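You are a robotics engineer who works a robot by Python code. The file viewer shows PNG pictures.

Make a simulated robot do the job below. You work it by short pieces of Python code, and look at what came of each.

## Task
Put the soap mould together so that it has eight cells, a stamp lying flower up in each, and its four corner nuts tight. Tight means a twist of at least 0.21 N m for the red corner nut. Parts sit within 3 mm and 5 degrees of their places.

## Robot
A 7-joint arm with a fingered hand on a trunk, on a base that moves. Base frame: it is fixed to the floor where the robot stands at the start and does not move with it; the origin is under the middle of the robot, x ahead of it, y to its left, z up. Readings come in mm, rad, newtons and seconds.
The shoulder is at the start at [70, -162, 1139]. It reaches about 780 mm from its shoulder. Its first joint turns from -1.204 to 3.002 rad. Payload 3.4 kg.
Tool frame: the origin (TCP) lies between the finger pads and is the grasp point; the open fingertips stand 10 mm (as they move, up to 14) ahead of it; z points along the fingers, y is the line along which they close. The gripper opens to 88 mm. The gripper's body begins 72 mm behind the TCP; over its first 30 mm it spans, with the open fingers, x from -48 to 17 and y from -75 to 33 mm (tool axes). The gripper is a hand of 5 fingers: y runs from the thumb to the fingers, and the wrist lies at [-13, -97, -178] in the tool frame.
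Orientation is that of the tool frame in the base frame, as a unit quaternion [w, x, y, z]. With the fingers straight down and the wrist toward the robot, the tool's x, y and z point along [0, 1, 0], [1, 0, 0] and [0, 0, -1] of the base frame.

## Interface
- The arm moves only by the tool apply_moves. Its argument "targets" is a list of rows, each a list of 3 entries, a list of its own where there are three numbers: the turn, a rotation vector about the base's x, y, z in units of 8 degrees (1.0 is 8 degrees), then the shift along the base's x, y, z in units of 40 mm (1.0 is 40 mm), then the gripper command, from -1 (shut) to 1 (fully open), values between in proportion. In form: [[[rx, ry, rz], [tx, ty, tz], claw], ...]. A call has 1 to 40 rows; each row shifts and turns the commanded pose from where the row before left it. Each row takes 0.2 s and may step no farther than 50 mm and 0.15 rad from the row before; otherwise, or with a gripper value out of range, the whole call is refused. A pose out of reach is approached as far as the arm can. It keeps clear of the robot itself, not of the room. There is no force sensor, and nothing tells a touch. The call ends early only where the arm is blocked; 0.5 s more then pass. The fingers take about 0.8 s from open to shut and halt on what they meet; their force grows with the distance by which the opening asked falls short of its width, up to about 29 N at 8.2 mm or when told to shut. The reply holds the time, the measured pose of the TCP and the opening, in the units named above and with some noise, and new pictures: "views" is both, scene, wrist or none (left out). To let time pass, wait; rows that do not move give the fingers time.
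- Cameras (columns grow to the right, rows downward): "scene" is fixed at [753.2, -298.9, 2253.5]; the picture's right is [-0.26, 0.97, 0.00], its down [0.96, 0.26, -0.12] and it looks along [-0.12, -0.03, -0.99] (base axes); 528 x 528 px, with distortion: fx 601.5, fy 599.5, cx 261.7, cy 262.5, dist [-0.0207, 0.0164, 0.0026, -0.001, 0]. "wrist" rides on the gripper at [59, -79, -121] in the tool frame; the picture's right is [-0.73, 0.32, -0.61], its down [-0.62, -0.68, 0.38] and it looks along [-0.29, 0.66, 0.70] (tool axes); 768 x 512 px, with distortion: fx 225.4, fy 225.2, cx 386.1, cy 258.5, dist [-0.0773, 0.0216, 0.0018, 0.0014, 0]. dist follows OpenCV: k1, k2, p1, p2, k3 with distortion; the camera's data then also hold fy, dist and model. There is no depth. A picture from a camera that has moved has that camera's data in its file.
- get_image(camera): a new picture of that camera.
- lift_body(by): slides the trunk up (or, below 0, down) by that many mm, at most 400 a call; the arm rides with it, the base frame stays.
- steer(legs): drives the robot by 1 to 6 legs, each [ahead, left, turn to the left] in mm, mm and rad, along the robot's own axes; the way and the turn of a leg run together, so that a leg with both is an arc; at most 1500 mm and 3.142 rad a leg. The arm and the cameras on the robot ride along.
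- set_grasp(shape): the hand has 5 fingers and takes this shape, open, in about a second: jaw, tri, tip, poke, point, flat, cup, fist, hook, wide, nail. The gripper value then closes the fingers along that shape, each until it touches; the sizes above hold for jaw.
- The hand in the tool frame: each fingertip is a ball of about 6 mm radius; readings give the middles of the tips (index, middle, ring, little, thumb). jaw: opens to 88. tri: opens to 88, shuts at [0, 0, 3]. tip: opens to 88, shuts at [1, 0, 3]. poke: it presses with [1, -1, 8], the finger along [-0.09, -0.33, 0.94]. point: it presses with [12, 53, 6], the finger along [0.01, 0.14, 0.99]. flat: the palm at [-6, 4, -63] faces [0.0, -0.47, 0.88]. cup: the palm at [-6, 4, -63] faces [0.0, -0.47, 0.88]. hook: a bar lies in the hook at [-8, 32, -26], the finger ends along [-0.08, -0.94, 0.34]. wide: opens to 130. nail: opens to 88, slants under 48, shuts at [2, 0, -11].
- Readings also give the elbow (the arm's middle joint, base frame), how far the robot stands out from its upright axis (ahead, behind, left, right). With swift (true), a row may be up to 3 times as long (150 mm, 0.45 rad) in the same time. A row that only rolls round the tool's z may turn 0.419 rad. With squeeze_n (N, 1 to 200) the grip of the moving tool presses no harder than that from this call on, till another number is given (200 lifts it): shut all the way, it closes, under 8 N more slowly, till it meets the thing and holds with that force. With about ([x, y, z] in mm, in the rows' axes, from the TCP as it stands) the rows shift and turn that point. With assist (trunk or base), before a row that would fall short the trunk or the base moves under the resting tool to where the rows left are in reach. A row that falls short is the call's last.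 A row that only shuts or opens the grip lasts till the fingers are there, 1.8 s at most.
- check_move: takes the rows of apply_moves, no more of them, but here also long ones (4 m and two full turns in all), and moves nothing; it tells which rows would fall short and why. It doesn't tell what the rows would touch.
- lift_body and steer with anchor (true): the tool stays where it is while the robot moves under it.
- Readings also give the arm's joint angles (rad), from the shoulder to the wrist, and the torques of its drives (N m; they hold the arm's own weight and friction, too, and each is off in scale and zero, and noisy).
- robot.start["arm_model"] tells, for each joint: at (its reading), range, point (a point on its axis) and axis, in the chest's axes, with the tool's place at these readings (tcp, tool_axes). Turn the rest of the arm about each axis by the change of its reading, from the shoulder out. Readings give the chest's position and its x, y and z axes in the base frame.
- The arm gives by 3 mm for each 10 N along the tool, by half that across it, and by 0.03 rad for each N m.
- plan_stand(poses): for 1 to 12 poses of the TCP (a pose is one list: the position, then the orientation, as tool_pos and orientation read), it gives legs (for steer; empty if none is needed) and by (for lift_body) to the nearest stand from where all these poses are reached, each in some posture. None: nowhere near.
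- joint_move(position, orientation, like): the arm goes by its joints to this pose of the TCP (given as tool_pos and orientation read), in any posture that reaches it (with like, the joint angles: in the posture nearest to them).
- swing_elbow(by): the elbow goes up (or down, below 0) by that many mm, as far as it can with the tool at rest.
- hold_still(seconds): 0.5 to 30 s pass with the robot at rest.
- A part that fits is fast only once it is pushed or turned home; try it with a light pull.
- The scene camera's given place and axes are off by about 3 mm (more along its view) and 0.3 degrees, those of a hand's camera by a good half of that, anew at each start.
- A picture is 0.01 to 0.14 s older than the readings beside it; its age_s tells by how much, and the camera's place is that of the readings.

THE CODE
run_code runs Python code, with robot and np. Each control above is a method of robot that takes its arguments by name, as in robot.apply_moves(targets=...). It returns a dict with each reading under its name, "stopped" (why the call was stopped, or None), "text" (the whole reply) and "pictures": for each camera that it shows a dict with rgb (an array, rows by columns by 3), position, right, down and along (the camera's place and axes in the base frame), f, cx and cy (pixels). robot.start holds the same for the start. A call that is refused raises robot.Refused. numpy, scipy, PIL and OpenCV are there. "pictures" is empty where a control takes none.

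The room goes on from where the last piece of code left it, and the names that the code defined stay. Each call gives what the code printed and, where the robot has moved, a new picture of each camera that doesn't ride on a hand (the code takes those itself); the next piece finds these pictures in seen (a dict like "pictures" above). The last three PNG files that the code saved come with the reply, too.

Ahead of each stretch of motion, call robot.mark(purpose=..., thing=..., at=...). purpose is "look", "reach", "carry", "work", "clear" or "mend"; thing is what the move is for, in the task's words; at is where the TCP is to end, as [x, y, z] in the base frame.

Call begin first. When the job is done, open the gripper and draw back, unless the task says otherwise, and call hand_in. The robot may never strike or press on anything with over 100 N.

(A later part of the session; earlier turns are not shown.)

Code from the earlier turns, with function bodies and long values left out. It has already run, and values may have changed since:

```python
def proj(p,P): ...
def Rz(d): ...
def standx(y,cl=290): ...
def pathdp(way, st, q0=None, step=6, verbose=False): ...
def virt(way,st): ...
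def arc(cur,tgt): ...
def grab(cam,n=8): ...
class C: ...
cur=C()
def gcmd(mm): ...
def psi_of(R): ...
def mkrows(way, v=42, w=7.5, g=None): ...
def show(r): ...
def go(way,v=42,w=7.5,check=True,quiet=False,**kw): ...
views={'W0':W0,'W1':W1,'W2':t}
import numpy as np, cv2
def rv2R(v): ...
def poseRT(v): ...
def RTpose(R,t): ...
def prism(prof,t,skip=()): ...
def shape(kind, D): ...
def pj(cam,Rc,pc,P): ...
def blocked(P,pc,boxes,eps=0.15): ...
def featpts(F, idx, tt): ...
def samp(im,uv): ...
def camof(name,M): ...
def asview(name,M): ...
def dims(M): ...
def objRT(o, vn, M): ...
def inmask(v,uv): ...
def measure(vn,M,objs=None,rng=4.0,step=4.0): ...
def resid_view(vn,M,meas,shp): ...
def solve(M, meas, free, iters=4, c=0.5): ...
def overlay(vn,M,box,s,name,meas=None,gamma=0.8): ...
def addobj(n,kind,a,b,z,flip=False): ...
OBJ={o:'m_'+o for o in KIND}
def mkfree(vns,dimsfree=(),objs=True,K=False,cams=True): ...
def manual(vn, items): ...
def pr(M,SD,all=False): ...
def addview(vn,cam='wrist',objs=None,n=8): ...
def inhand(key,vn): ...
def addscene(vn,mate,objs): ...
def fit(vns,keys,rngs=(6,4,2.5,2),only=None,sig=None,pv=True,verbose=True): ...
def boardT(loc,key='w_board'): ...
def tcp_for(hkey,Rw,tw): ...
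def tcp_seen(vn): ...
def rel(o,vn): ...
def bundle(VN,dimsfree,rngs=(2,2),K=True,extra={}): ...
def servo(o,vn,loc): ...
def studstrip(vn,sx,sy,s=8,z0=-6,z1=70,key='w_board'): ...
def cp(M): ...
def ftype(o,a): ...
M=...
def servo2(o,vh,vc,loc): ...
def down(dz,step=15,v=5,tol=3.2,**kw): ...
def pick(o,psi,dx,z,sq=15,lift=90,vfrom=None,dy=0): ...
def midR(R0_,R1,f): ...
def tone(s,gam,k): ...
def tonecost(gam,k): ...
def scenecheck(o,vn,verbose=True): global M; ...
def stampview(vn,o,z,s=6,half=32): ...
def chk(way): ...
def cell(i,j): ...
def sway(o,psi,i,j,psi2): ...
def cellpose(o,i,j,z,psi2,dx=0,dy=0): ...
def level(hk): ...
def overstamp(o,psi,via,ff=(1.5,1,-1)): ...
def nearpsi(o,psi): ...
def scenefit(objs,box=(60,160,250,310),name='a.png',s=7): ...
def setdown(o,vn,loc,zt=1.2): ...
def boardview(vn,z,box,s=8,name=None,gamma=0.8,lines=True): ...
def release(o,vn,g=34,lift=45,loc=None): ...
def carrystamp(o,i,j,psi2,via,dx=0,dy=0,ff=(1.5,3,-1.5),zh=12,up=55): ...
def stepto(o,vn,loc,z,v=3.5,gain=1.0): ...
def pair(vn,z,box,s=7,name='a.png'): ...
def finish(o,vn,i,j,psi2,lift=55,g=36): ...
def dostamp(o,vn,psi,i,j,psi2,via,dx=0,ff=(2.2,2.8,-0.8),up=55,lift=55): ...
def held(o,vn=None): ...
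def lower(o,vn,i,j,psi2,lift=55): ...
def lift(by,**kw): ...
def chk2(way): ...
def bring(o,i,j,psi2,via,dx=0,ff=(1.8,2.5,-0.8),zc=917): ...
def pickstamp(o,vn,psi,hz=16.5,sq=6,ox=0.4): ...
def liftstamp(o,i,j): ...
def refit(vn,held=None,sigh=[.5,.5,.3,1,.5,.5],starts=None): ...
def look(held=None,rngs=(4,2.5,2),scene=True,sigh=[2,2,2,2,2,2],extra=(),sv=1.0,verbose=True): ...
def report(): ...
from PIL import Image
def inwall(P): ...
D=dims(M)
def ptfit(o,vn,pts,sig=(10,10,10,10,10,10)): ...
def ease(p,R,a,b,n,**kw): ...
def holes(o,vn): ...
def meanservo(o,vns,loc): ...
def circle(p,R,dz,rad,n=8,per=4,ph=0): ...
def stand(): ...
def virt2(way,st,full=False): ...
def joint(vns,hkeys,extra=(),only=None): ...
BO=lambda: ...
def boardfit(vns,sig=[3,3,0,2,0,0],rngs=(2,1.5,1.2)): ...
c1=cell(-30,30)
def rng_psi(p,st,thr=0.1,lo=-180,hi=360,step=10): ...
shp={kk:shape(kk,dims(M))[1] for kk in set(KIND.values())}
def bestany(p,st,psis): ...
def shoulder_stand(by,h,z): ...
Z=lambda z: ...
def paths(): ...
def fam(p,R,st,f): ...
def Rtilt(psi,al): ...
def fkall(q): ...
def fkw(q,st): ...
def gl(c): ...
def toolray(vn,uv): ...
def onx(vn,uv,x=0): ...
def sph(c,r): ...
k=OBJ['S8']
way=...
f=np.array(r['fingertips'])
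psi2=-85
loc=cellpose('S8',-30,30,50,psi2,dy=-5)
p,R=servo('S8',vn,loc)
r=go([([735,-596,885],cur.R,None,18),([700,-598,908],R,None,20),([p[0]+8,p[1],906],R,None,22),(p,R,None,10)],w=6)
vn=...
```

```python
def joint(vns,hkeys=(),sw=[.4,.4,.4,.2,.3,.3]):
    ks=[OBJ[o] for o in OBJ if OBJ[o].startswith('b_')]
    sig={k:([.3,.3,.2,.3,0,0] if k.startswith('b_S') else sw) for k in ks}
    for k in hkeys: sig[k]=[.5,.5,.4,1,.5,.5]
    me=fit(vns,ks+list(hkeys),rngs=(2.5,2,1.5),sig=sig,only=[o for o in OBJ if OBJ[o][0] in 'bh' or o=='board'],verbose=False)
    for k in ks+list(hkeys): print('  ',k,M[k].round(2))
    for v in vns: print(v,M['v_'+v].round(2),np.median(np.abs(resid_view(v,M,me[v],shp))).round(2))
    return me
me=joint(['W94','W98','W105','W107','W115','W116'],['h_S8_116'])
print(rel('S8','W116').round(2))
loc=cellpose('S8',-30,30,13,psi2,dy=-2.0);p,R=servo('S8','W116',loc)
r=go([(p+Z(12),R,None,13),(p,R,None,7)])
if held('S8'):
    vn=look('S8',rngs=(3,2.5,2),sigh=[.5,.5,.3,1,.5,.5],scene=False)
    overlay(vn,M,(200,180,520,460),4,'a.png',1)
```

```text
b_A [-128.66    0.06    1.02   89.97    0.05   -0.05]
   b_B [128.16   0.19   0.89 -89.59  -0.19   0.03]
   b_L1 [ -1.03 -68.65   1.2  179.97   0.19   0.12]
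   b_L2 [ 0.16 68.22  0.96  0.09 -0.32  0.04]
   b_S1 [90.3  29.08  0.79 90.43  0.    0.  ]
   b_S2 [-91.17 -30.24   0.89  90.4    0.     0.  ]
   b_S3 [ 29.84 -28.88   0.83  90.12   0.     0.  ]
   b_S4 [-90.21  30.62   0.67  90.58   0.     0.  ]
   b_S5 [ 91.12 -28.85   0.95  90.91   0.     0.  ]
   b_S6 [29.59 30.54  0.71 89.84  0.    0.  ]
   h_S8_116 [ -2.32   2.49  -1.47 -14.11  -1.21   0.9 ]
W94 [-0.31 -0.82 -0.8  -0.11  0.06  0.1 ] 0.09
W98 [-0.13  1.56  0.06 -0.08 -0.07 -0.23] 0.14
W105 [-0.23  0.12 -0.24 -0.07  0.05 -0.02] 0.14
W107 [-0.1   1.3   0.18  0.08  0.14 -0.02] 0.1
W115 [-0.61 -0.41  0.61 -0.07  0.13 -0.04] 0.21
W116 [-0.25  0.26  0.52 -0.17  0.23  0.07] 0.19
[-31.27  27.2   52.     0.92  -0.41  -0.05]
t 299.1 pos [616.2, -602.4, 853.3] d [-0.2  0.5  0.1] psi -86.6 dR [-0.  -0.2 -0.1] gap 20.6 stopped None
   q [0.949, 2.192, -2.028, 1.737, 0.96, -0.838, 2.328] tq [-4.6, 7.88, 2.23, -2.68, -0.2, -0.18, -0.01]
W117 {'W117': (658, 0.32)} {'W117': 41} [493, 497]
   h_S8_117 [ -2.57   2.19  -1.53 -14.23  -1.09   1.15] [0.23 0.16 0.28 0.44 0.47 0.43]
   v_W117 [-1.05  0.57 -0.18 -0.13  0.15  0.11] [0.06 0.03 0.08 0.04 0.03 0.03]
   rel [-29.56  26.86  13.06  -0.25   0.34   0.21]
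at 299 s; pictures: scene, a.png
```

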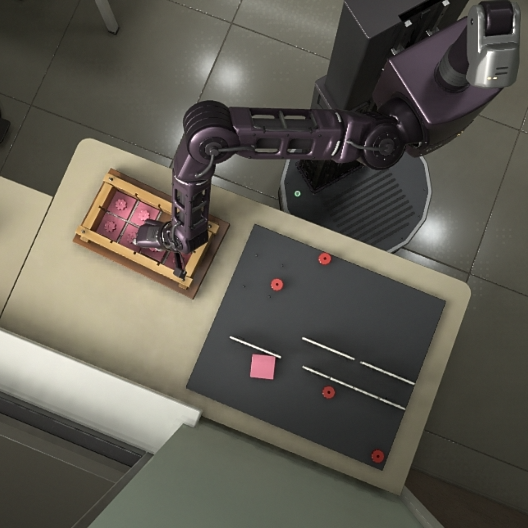

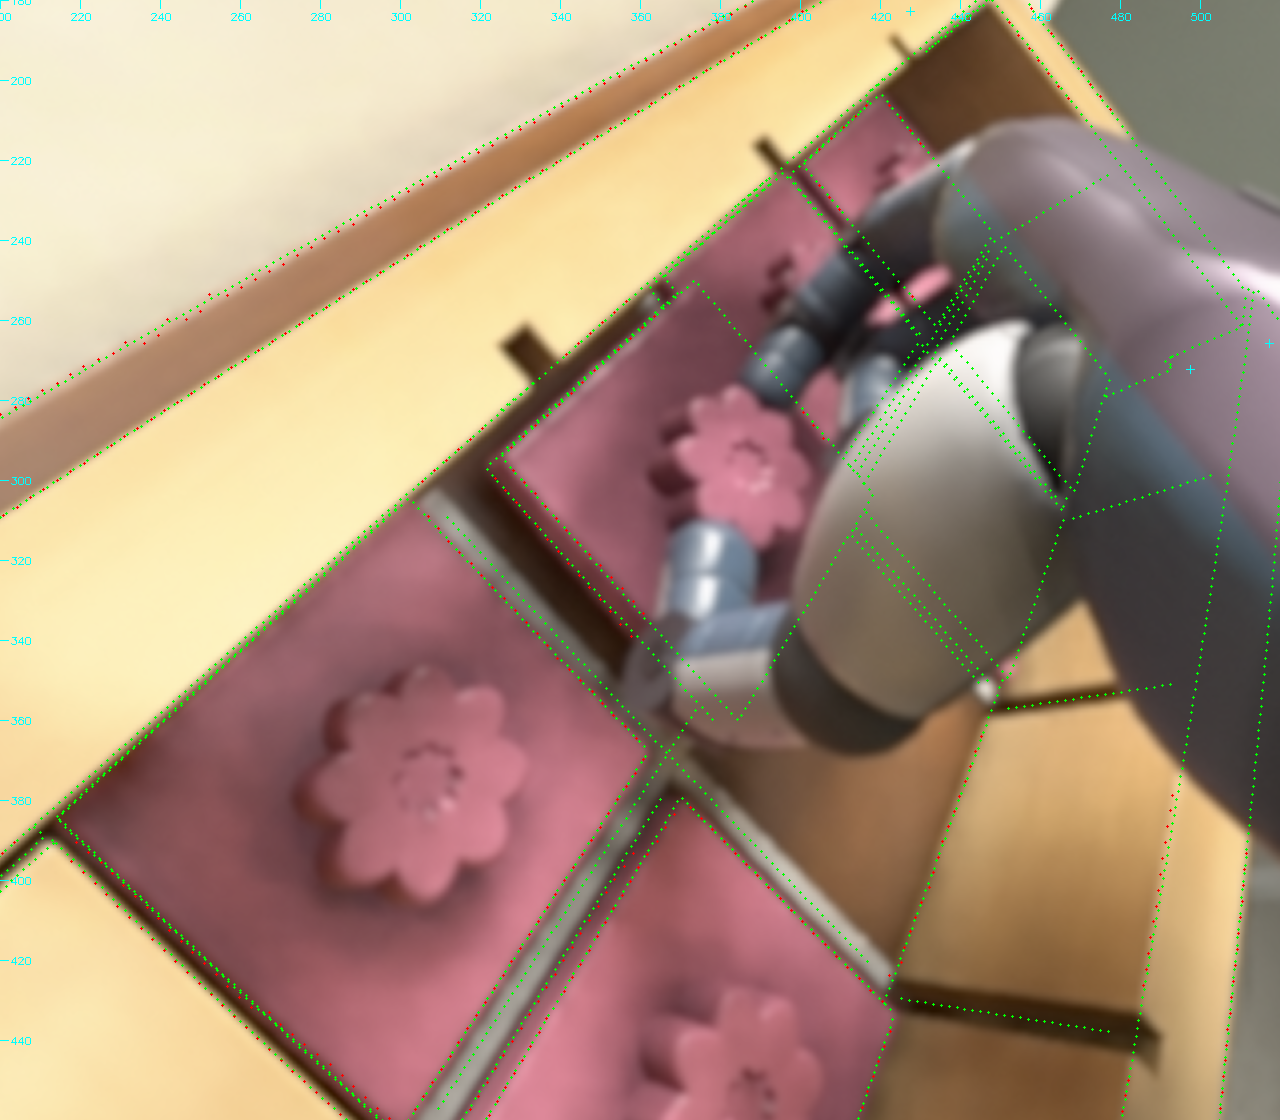

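```python
loc=cellpose('S8',-30,30,0,psi2,dy=0.1)
def stepto(o,vn,loc,z,v=3.5,gain=1.0):
    r0=rel(o,vn);Rb,tb=poseRT(M[OBJ['board']])
    d=np.array([loc[0],loc[1],z])-r0[:3];d[:2]*=gain;d=Rb@d;R=Rz(loc[3]-r0[3])@cur.R;p=cur.p+d
    go([(p-[0,0,d[2]*0.7],R,None,8),(p,R,None,v)])
    return look(o,rngs=(3,2,1.5),sigh=[.5,.5,.3,1,.5,.5],scene=False)
vn=stepto('S8',vn,loc,5.5,gain=0.9);r1=rel('S8',vn)
if held('S8') and abs(r1[0]-loc[0])<1.6 and abs(r1[1]-loc[1])<1.6:
    vn=stepto('S8',vn,loc,0.9,v=2.5,gain=0.8)
overlay(vn,M,(200,180,520,460),4,'a.png',1)
```

```text
t 300.2 pos [619.5, -603.6, 846.2] d [ 0.2 -0.6  0.6] psi -86.1 dR [ 0.1 -0.1  0.1] gap 20.4 stopped None
   q [0.962, 2.171, -2.049, 1.721, 0.946, -0.826, 2.339] tq [-4.71, 8.06, 2.14, -2.36, -0.17, -0.21, 0.02]
W118 {'W118': (621, 0.35)} {'W118': 33} [470, 469]
   h_S8_118 [ -2.55   2.05  -1.53 -14.04  -1.09   1.28] [0.24 0.17 0.28 0.51 0.48 0.4 ]
   v_W118 [ 0.09 -0.25  0.96 -0.12  0.08  0.15] [0.06 0.02 0.08 0.04 0.03 0.03]
   rel [-30.31  29.45   5.22   0.53   0.34   0.4 ]
t 301.1 pos [619.1, -603.1, 843.1] d [-0.7  0.3  1.8] psi -86.6 dR [ 0.2 -0.1  0.2] gap 20.3 stopped None
   q [0.969, 2.159, -2.061, 1.705, 0.953, -0.822, 2.344] tq [-4.17, 7.23, 1.57, -2.52, -0.18, -0.11, 0.04]
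W119 {'W119': (643, 0.3)} {'W119': 13} [467, 467]
   h_S8_119 [ -2.91   2.11  -1.6  -14.09  -1.08   1.15] [0.29 0.34 0.29 0.77 0.49 0.48]
   v_W119 [-0.4   0.32  0.2  -0.1   0.13  0.12] [0.05 0.03 0.08 0.03 0.03 0.02]
   rel [-30.12  30.     1.72  -0.08   0.38   0.38]
at 301 s; pictures: scene, a.png
```

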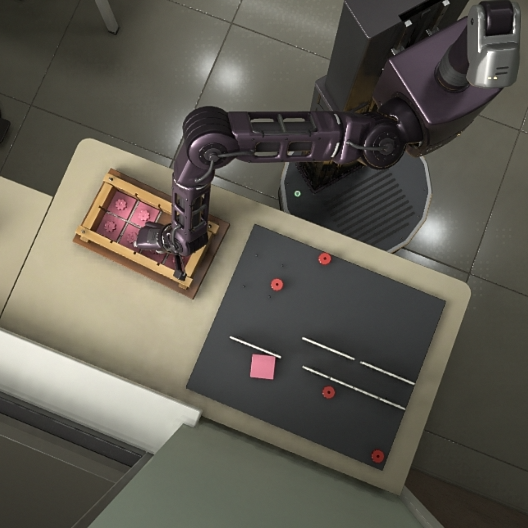

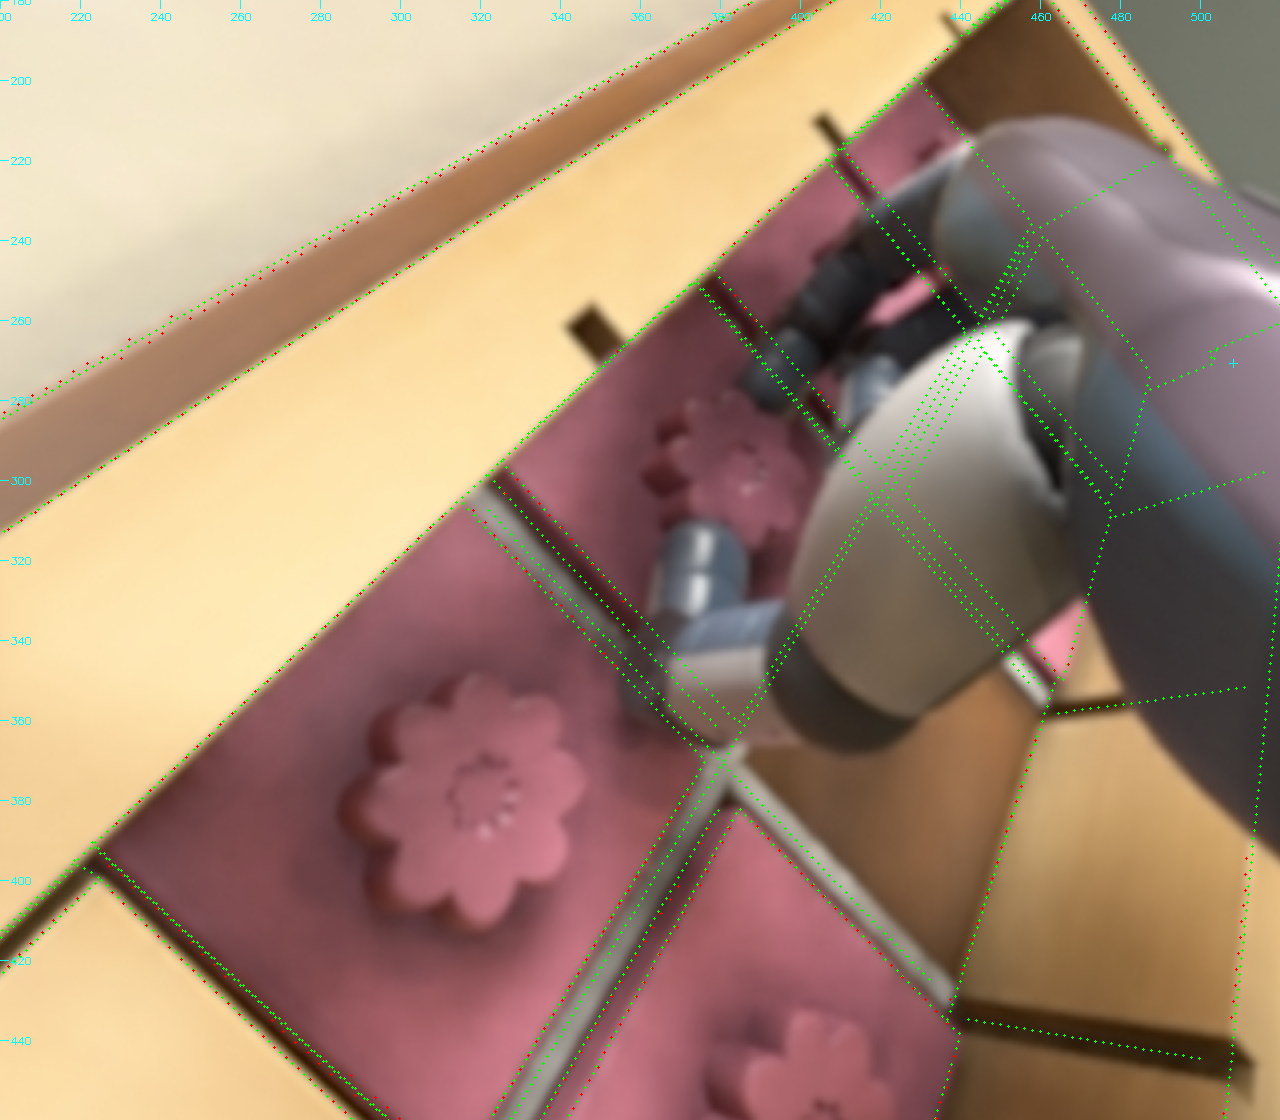

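```python
o='S8';M['b_S8']=rel(o,vn);M['b_S8'][[4,5]]=0;M['b_S8'][2]=0.8
robot.mark(purpose='clear',thing='stamp',at=[float(x) for x in cur.p+Z(75)])
p=cur.p-cur.R[:,1]*1.0
go([(p,cur.R,gcmd(33)),(p+Z(0.8),cur.R),(p+Z(1.2),cur.R),(p+Z(14),cur.R,None,7),(p+Z(75)-cur.R[:,0]*3,cur.R,None,20)],squeeze_n=8)
OBJ[o]='b_S8'
vn=look(None,extra=[(o,[2,2,0,2,0,0])],scene=False)
overlay(vn,M,(200,180,520,460),4,'a.png',1)
print(M['m_LD'],M['m_D1'],M['m_D2'],M['m_D3'])
print(shape('ldiv',dims(M)))
```

```text
t 303.5 pos [617.7, -603.5, 916.0] d [ 1.  -1.  -0.2] psi -86.5 dR [ 0.2 -0.1  0.3] gap 33.2 stopped None
   q [0.857, 2.334, -1.833, 1.812, 1.101, -0.897, 2.159] tq [-4.88, 8.3, 2.37, -2.92, -0.25, -0.09, 0.05]
W120 {'W120': (529, 0.24)} {'W120': 0} [428]
   v_W120 [-1.26 -0.06 -0.13 -0.19  0.2   0.09] [0.11 0.07 0.13 0.04 0.06 0.03]
   b_S8 [-30.37  29.95   0.8   -1.89   0.     0.  ] [0.27 0.18 0.   0.57 0.   0.  ]
[812.39837407 -77.3776745    0.         -97.27475884   0.           0.        ] [ 782.07 -315.4     0.    -96.7     0.      0.  ] [ 742.05149062 -156.03969133    0.          -97.2816802     0.            0.        ] [760.49247516 -11.97381138   0.         -97.21967264   0.           0.        ]
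([(np.float64(-122.0782672423864), np.float64(122.0782672423864), np.float64(-1.8980968265810874), np.float64(1.8980968265810874), 0, np.float64(44.63269079238487))], [('b', (np.float64(-120.0782672423864), 0, np.float64(44.63269079238487)), (np.float64(120.0782672423864), 0, np.float64(44.63269079238487)), np.float64(3.7961936531621747)), ('e', (np.float64(-122.0782672423864), np.float64(-1.8980968265810874), 0), (np.float64(122.0782672423864), np.float64(-1.8980968265810874), 0), 0), ('e', (np.float64(-122.0782672423864), np.float64(-1.8980968265810874), np.float64(44.63269079238487)), (np.float64(122.0782672423864), np.float64(-1.8980968265810874), np.float64(44.63269079238487)), 0), ('e', (np.float64(-122.0782672423864), np.float64(-1.8980968265810874), 0), (np.float64(-122.0782672423864), np.float64(-1.8980968265810874), np.float64(44.63269079238487)), 0), ('e', (np.float64(122.0782672423864), np.float64(-1.8980968265810874), 0), (np.float64(122.0782672423864), np.float64(-1.8980968265810874), np.float64(44.63269079238487)), 0), ('e', (np.float64(-122.0782672423864), np.float64(1.8980968265810874), 0), (np.float64(122.0782672423864), np.float64(1.8980968265810874), 0), 0), ('e', (np.float64(-122.0782672423864), np.float64(1.8980968265810874), np.float64(44.63269079238487)), (np.float64(122.0782672423864), np.float64(1.8980968265810874), np.float64(44.63269079238487)), 0), ('e', (np.float64(-122.0782672423864), np.float64(1.8980968265810874), 0), (np.float64(-122.0782672423864), np.float64(1.8980968265810874), np.float64(44.63269079238487)), 0), ('e', (np.float64(122.0782672423864), np.float64(1.8980968265810874), 0), (np.float64(122.0782672423864), np.float64(1.8980968265810874), np.float64(44.63269079238487)), 0), ('p', (np.float64(-122.0782672423864), 0, np.float64(44.63269079238487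)), (np.float64(-121.0782672423864), 0, np.float64(44.63269079238487)), 0), ('p', (np.float64(122.0782672423864), 0, np.float64(44.63269079238487)), (np.float64(121.0782672423864), 0, np.float64(44.63269079238487)), 0)])
at 303 s; pictures: scene, a.png
```

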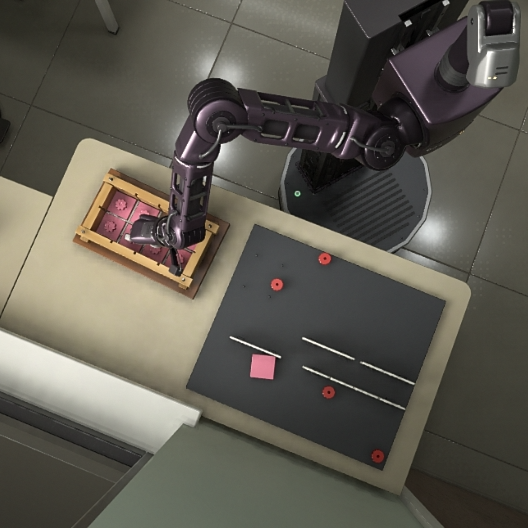

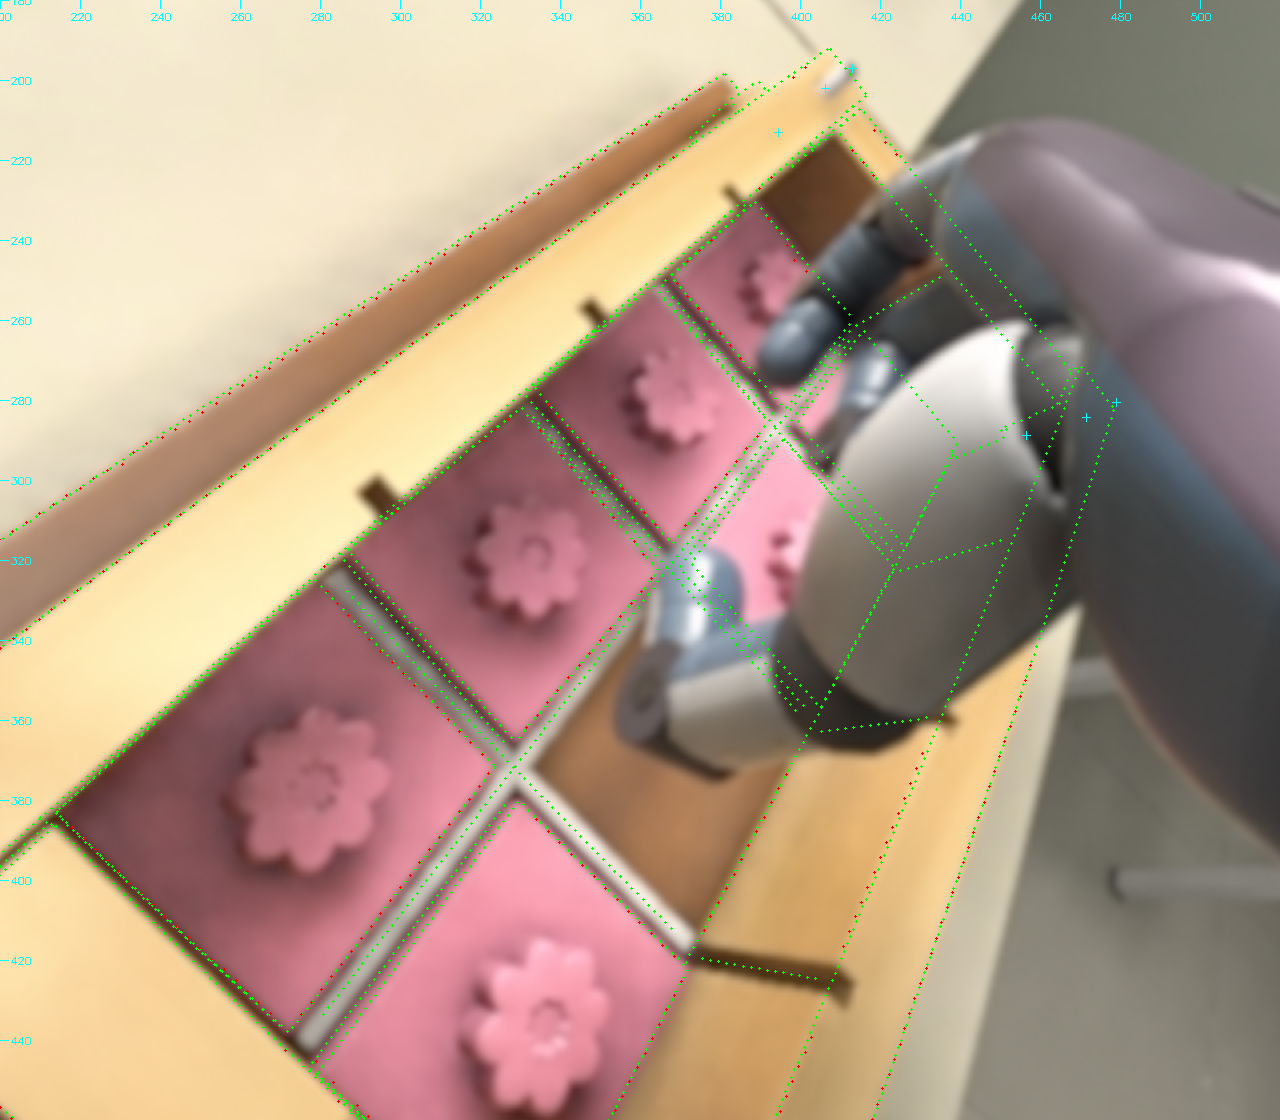

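```python
def planeview(vn,R,t,ur,vr,s=14,gamma=0.7,tick=5):
    V=asview(vn,M);u=np.arange(ur[0],ur[1],1/s);v=np.arange(vr[1],vr[0],-1/s);U,W=np.meshgrid(u,v)
    uv=proj(V,t+U.reshape(-1,1)*R[:,0]+W.reshape(-1,1)*R[:,1]).astype(np.float32).reshape(U.shape+(2,))
    o=cv2.remap(V['rgb'].astype(np.float32),uv[...,0],uv[...,1],cv2.INTER_CUBIC);o=(np.clip(o/255,0,1)**gamma*255).astype(np.uint8).copy()
    for x in np.arange(np.ceil(ur[0]/tick)*tick,ur[1],tick):
        c=int(round((x-ur[0])*s));o[::7,min(c,o.shape[1]-1)]=(0,255,0);cv2.putText(o,'%d'%x,(c+1,10),0,0.35,(0,0,255),1)
    for y in np.arange(np.ceil(vr[0]/tick)*tick,vr[1],tick):
        c=int(round((vr[1]-y)*s));o[min(c,o.shape[0]-1),::7]=(0,255,0);cv2.putText(o,'%d'%y,(1,c-1),0,0.35,(0,0,255),1)
    return o
def topof(o,vn,z):
    R,t=objRT(o,vn,M);return R,t+R[:,2]*z
def sideof(o,vn,y):
    R,t=objRT(o,vn,M);return R[:,[0,2,1]],t+R[:,1]*y
ims=[planeview('W119',*topof('L2','W119',D['h']),(-70,-50),(-14,4)),planeview('W98',*topof('L2','W98',D['h']),(50,70),(-14,4)),planeview('W105',*topof('B','W105',D['h']),(-10,10),(-14,4)),planeview('W93',*topof('A','W93',D['h']),(-10,10),(-14,4)),planeview('W107',*topof('L1','W107',D['h']),(-70,-50),(-14,4))]
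ims2=[planeview('W108',*topof('LD','W108',D['hd']),(-10,10),(-9,9)),planeview('W113',*topof('LD','W113',D['hd']),(-10,10),(-9,9)),planeview('W113',*topof('LD','W113',D['hd']),(-70,-50),(-9,9)),planeview('W112',*topof('LD','W112',D['hd']),(-10,10),(-9,9)),planeview('W109',*topof('LD','W109',D['hd']),(-10,10),(-9,9))]
Image.fromarray(np.vstack([np.hstack(ims),np.hstack(ims2)])).save('a.png')
Image.fromarray(np.vstack([planeview('W95',*sideof('LD','W95',-1.9),(-128,20),(-5,50),s=8),planeview('W113',*sideof('D3','W113',1.9),(-70,78),(-5,50),s=8),planeview('W86',*sideof('D1','W86',-1.9),(-70,78),(-5,50),s=8)])).save('b.png')
```

```text
at 303 s; pictures: a.png, b.png
```

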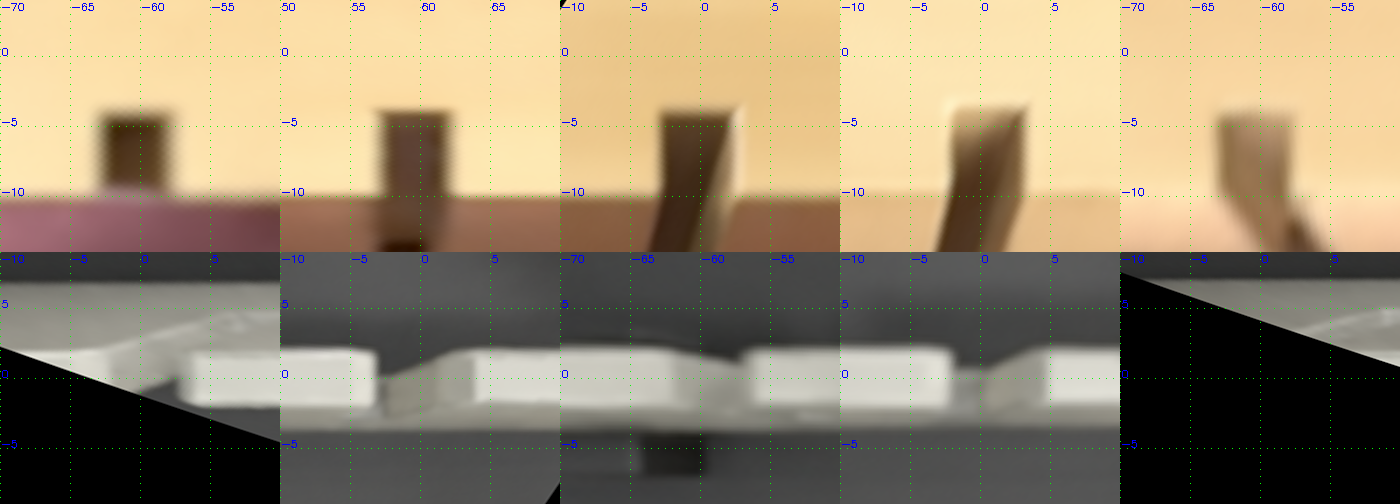

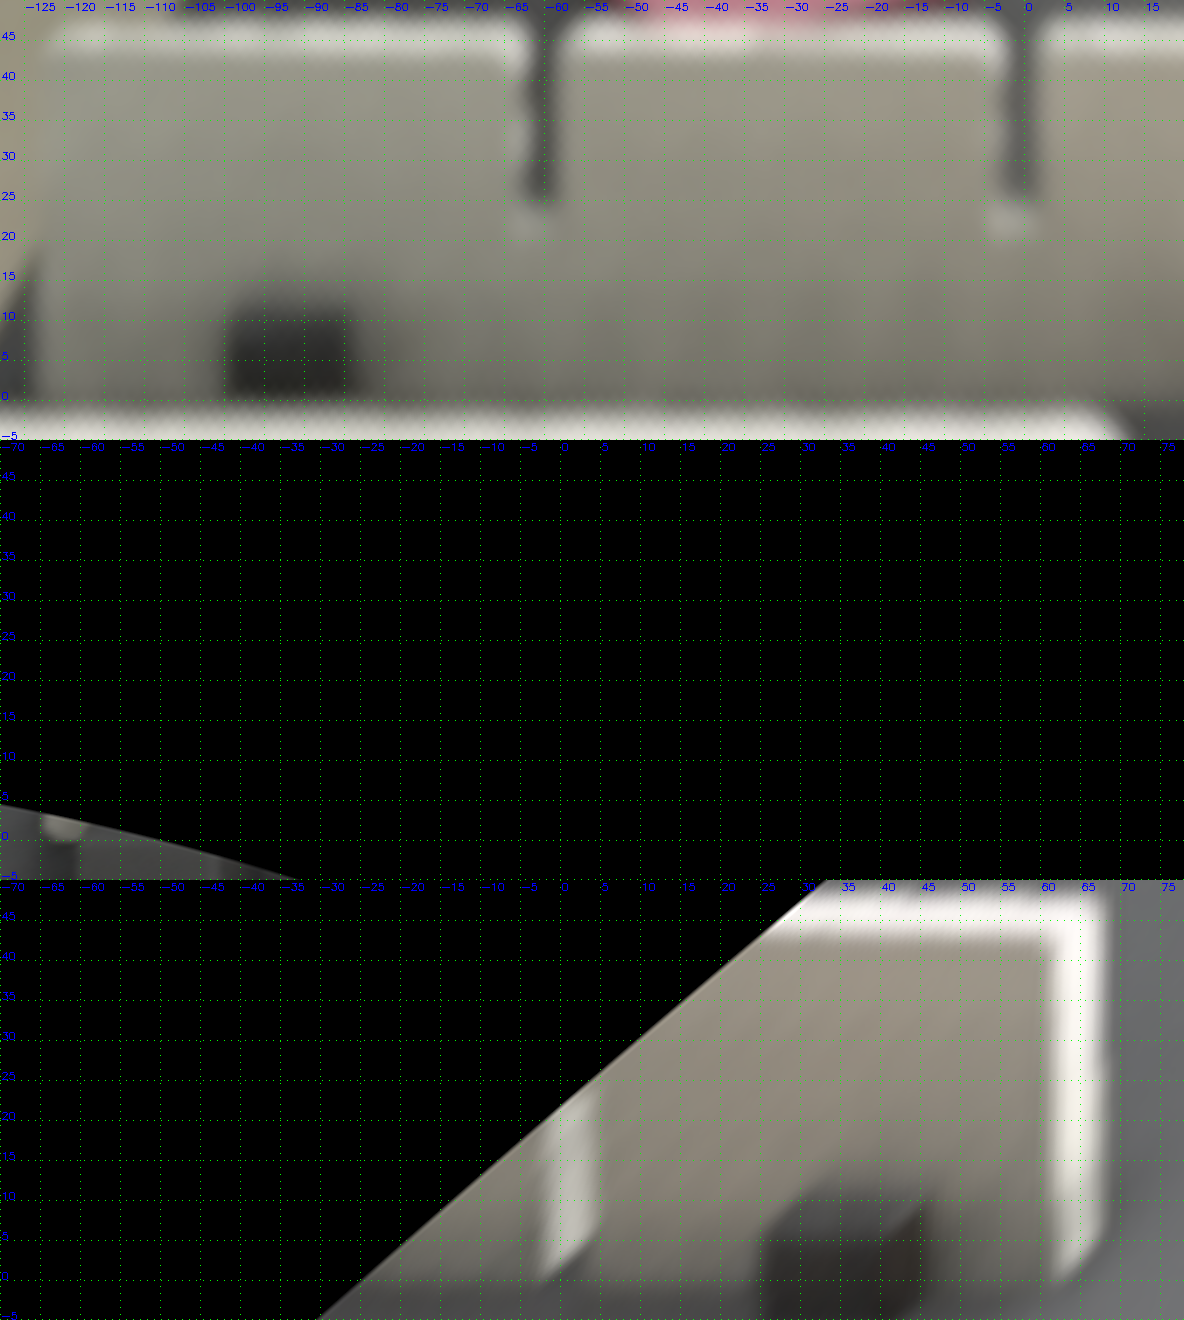

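```python
M['h_LD']=np.array([0,-22,-32,-90,0,0.])
pP,RP=tcp_for('h_LD',*poseRT(M['m_LD']+[0,0,M['D_zm'][0],0,0,0]));aP=psi_of(RP)
pS,RS=tcp_for('h_LD',*boardT([0,0,4,0,0,0],OBJ['board']));aS=psi_of(RS);print(pP,aP,pS,aS)
way=[(cur.p+[15,30,25],-80),((730,-330,945),-35),(pP+[0,-30,65],aP),(pP,aP),(pP+Z(75),aP),((730,-330,960),-8),(pS+[20,60,85],aS),(pS+Z(50),aS),(pS,aS),(pS+Z(50),aS)]
print(chk2(way))
v,o=pathdp(way[3:],stand(),step=10);print(v)
```

```text
[815.18418184 -55.55476738 860.32362909] -7.274758836564406 [ 590.99407887 -603.79559837  875.79      ] -10.459999999999997
every row is in reach
0.17419465756461022
at 303 s; pictures: scene
```

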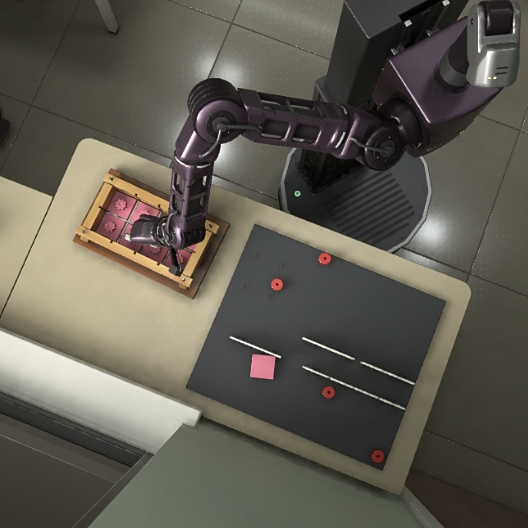

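```python
robot.mark(purpose='reach',thing='long divider',at=[float(x) for x in pP])
r=go([(cur.p+[15,30,25],-80,None,30),((730,-330,945),-35,1)],v=42,w=8)
r=robot.set_grasp(shape='tri');cur.r=r;cur.g=1.0
r=go([(pP+[-6,-30,62],aP,gcmd(30)),(pP+Z(32),aP,gcmd(24),25)],v=42,w=8);print(r['fingertips'])
vn=look(None,rngs=(5,3,2),extra=[('LD',[1,1,0,.5,0,0])],scene=False,sv=1.5)
Rw,tw=objRT('LD',vn,M);ps,Rs=tcp_seen(vn);print(((np.array(cur.r['fingertips'])@Rs.T+ps-tw)@Rw).round(1))
overlay(vn,M,(0,0,768,512),2,'a.png',1)
```

```text
t 305.7 pos [731.0, -330.2, 946.0] d [ 1.  -0.2  1. ] psi -35.0 dR [0.1 0.3 0. ] gap 82.9 stopped None
   q [0.688, 2.087, -1.199, 2.203, 0.93, -1.119, 1.934] tq [0.55, 8.9, 3.99, -1.28, -0.37, -0.11, 0.04]
t 310.7 pos [816.2, -54.8, 892.3] d [ 1.   0.8 -0. ] psi -7.1 dR [-0.2 -0.1  0.2] gap 22.8 stopped None
   q [1.225, 1.201, -1.438, 1.777, 0.752, -1.396, 1.599] tq [8.57, 4.22, 4.89, -0.01, -0.37, 0.14, -0.01]
[[7.1, 18.0, 3.2], [-6.8, 17.5, 3.3], [-20.4, -6.2, -46.8], [-30.7, -7.6, -51.7], [-0.5, -18.2, 3.3]]
W121 {'W121': (292, 0.14)} {'W121': 0} [270]
   v_W121 [-1.14  0.28 -1.45  0.05  0.02 -0.03] [0.09 0.33 0.33 0.11 0.11 0.03]
   m_LD [812.52 -76.93   0.   -97.3    0.     0.  ] [0.14 0.38 0.   0.07 0.   0.  ]
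[[-28.9  17.8  61.4]
 [-15.   17.3  61.4]
 [ -1.5  -6.2 111.6]
 [  8.8  -7.6 116.6]
 [-21.1 -18.4  61.4]]
at 311 s; pictures: scene, a.png
```

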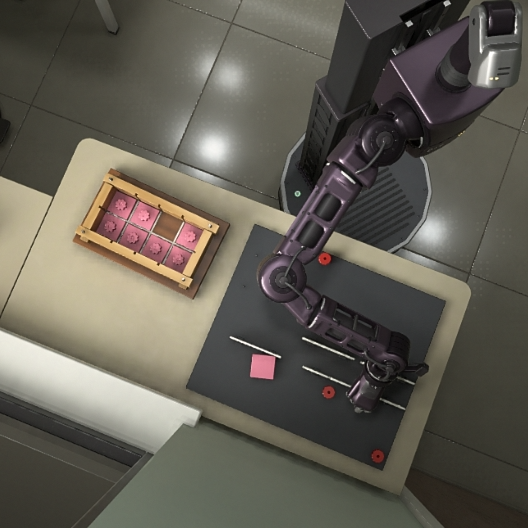

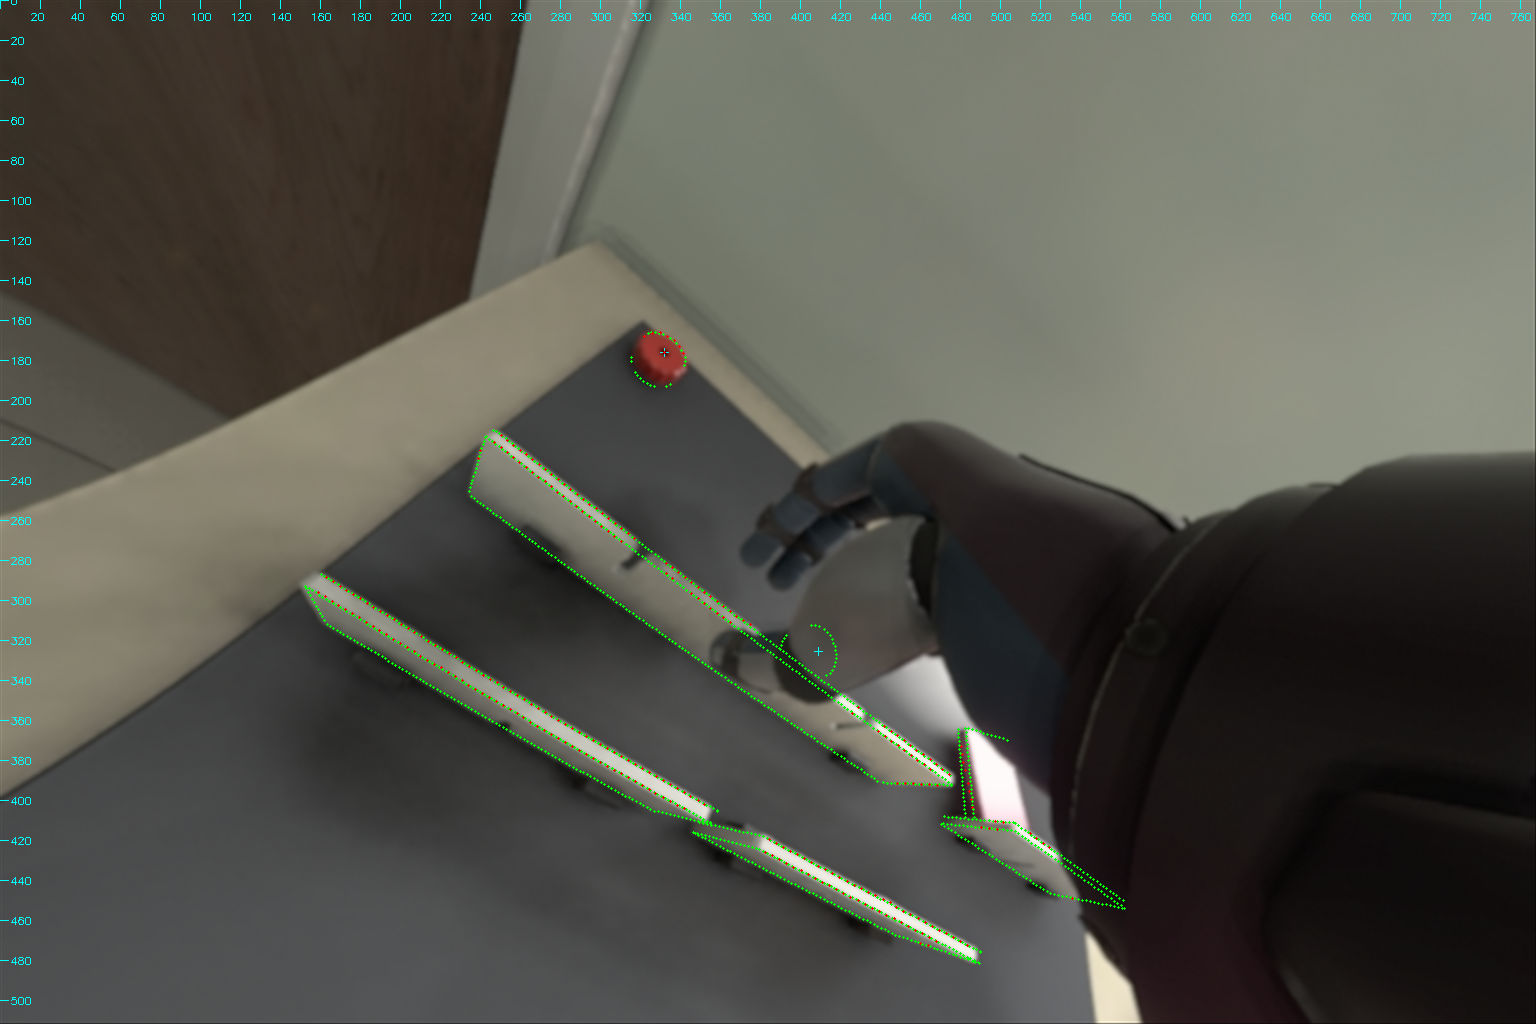

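```python
pP,RP=tcp_for('h_LD',*poseRT(M['m_LD']+[0,0,M['D_zm'][0],0,0,0]))
off=np.clip(views[vn]['cmd'][0]-tcp_seen(vn)[0],-1.5,1.5);print(off)
p=pP+off+RP[:,1]*0.8
go([(p+Z(10),RP,None,22),(p,RP,gcmd(16),10)])
go([(cur.p,cur.R,-1)],squeeze_n=15);print(cur.r['fingertips'])
OBJ['LD']='h_LD';M['h_LD'][0]=-1
robot.mark(purpose='carry',thing='long divider',at=[float(x) for x in pS])
r=go([(cur.p+Z(14),cur.R,None,7),(cur.p+[-4,-8,68],cur.R,None,20),((780,-170,952),-8,None,28)]);print(r['fingertips'])
vn=look('LD',rngs=(9,6,4,2.5,2),sigh=[2,2,2,4,3,3],scene=True)
print(np.round(RTpose(*objRT('LD',vn,M)),2))
overlay(vn,M,(0,0,768,512),2,'a.png',1)
```

```text
[ 0.08629247 -0.18336601 -0.70489288]
t 311.8 pos [817.2, -57.8, 860.6] d [ 1.  -2.4  1. ] psi -7.1 dR [-0.2 -0.1  0.2] gap 15.7 stopped None
   q [1.157, 1.178, -1.457, 1.735, 0.702, -1.33, 1.641] tq [8.06, 4.85, 4.59, -0.14, -0.46, 0.18, 0.06]
t 313.0 pos [817.4, -58.1, 860.3] d [ 1.2 -2.7  0.7] psi -7.1 dR [-0.2 -0.1  0.2] gap 0.0 stopped None
   q [1.157, 1.178, -1.457, 1.735, 0.7, -1.33, 1.642] tq [8.06, 3.76, 4.8, -0.07, -0.42, 0.12, 0.03]
[[7.5, 5.7, 4.2], [-8.0, 5.5, 2.9], [-20.3, -5.6, -47.3], [-30.5, -7.2, -52.9], [-0.1, -6.0, 2.0]]
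t 315.6 pos [778.7, -170.7, 954.1] d [-1.3 -0.7  2.1] psi -8.0 dR [ 0.1 -0.1 -0. ] gap 0.0 stopped None
   q [1.459, 1.625, -1.576, 2.101, 0.864, -1.386, 1.497] tq [4.0, 1.43, 4.93, -0.85, -0.36, 0.08, 0.01]
[[6.2, 6.1, 3.5], [-6.2, 5.5, 2.6], [-20.8, -4.1, -55.0], [-30.8, -4.5, -59.4], [-0.1, -6.0, 2.0]]
W122 {'W122': (391, 0.13), 'S122': (46, 0.08)} {'W122': 136, 'S122': 46} [360]
   h_LD_122 [ -1.85 -20.73 -31.11 -89.56  -2.61  -0.56] [0.14 0.16 0.25 0.08 0.18 0.13]
   v_W122 [-0.29 -0.1   0.45  0.06  0.13  0.02] [0.17 0.34 0.3  0.07 0.09 0.02]
   rel [-460.22  105.55   83.34    3.     -2.61   -0.45]
[ 774.35 -192.02  923.13  -97.46   -2.61   -0.45]
at 316 s; pictures: scene, a.png
```

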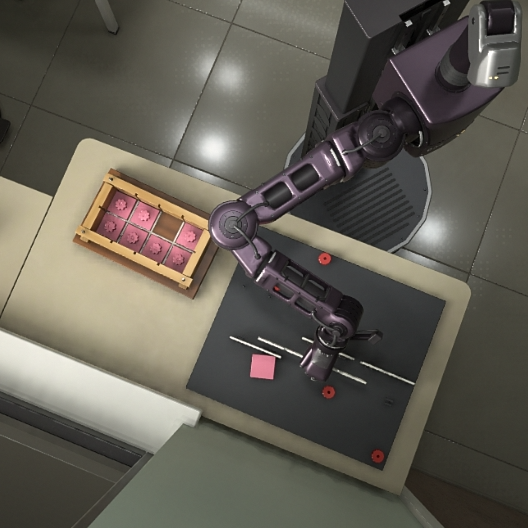

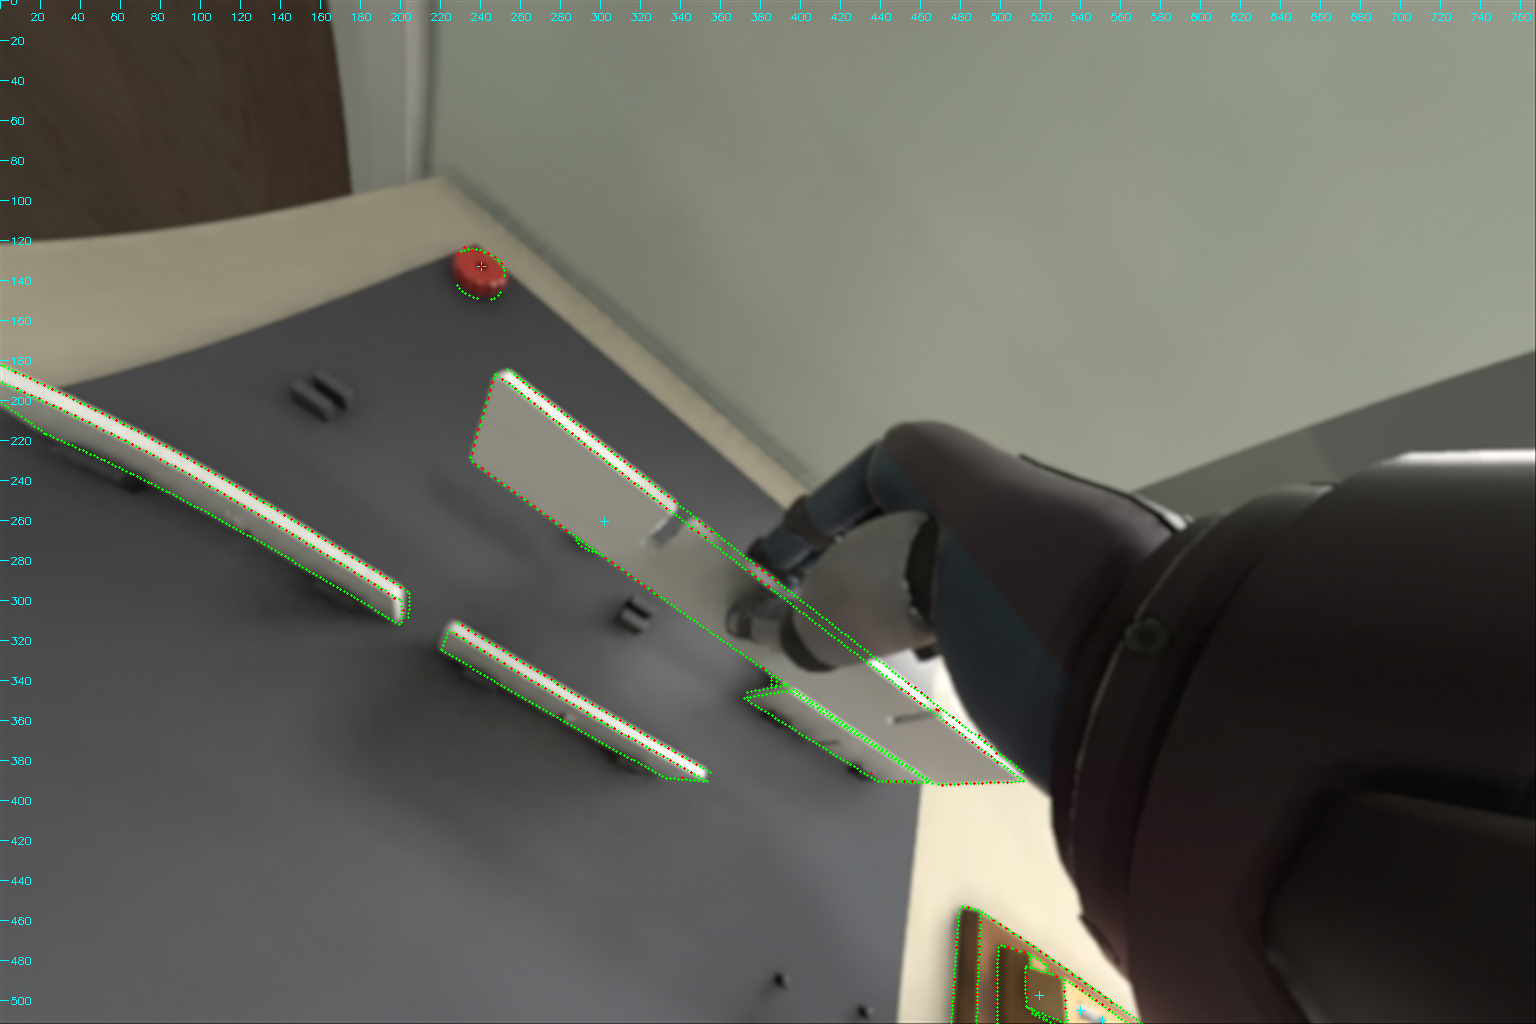

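```python
p,R=tcp_for(OBJ['LD'],*boardT([-0.4,0.1,58,0,0,0],OBJ['board']));print(p,psi_of(R))
r=go([((715,-340,962),-9),(p+[22,60,30],R),(p+[2,6,10],R,None,22),(p,R,None,10)],v=32,w=6)
vn=look('LD',rngs=(6,4,2.5,2),sigh=[1,1,1,2,2,2],sv=1.5)
def ends(o,vn):
    R,t=objRT(o,vn,M);Rb,tb=objRT('board',vn,M);L=D['LD'] if o=='LD' else D['Ld']
    for s in(-1,1): print('  end',(Rb.T@(R@np.array([s*L/2,0,0])+t-tb)).round(2))
ends('LD',vn);overlay(vn,M,(0,0,768,512),2,'a.png',1)
```

```text
[ 591.44862064 -605.09259467  929.1643933 ] -10.912378303288284
NOT RUN: would fall short: row 13, 14 (row 13: joint 2 at its end (1 is at the shoulder); short by 9.0 mm and 0.0 rad; another posture of the arm reaches the last pose; with assist the robot looks for a place from which the rows are in reach)
fingertips at the last pose, as now bent (base frame): [[598.0, -600.0, 926.0], [596.0, -612.0, 926.0], [582.0, -625.0, 984.0], [579.0, -635.0, 988.0], [586.0, -604.0, 927.0]]
W123 {'W123': (383, 0.13), 'S123': (46, 0.08)} {'W123': 130, 'S123': 46} [354, 352]
   h_LD_123 [ -1.85 -20.72 -31.11 -89.57  -2.62  -0.58] [0.14 0.15 0.24 0.08 0.19 0.13]
   v_W123 [-0.31 -0.15  0.49  0.07  0.13  0.03] [0.17 0.36 0.31 0.07 0.09 0.02]
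   rel [-460.18  105.54   83.38    3.     -2.62   -0.46]
  end [-582.09   99.14   82.4 ]
  end [-338.27  111.95   84.36]
at 316 s; pictures: scene, a.png
```

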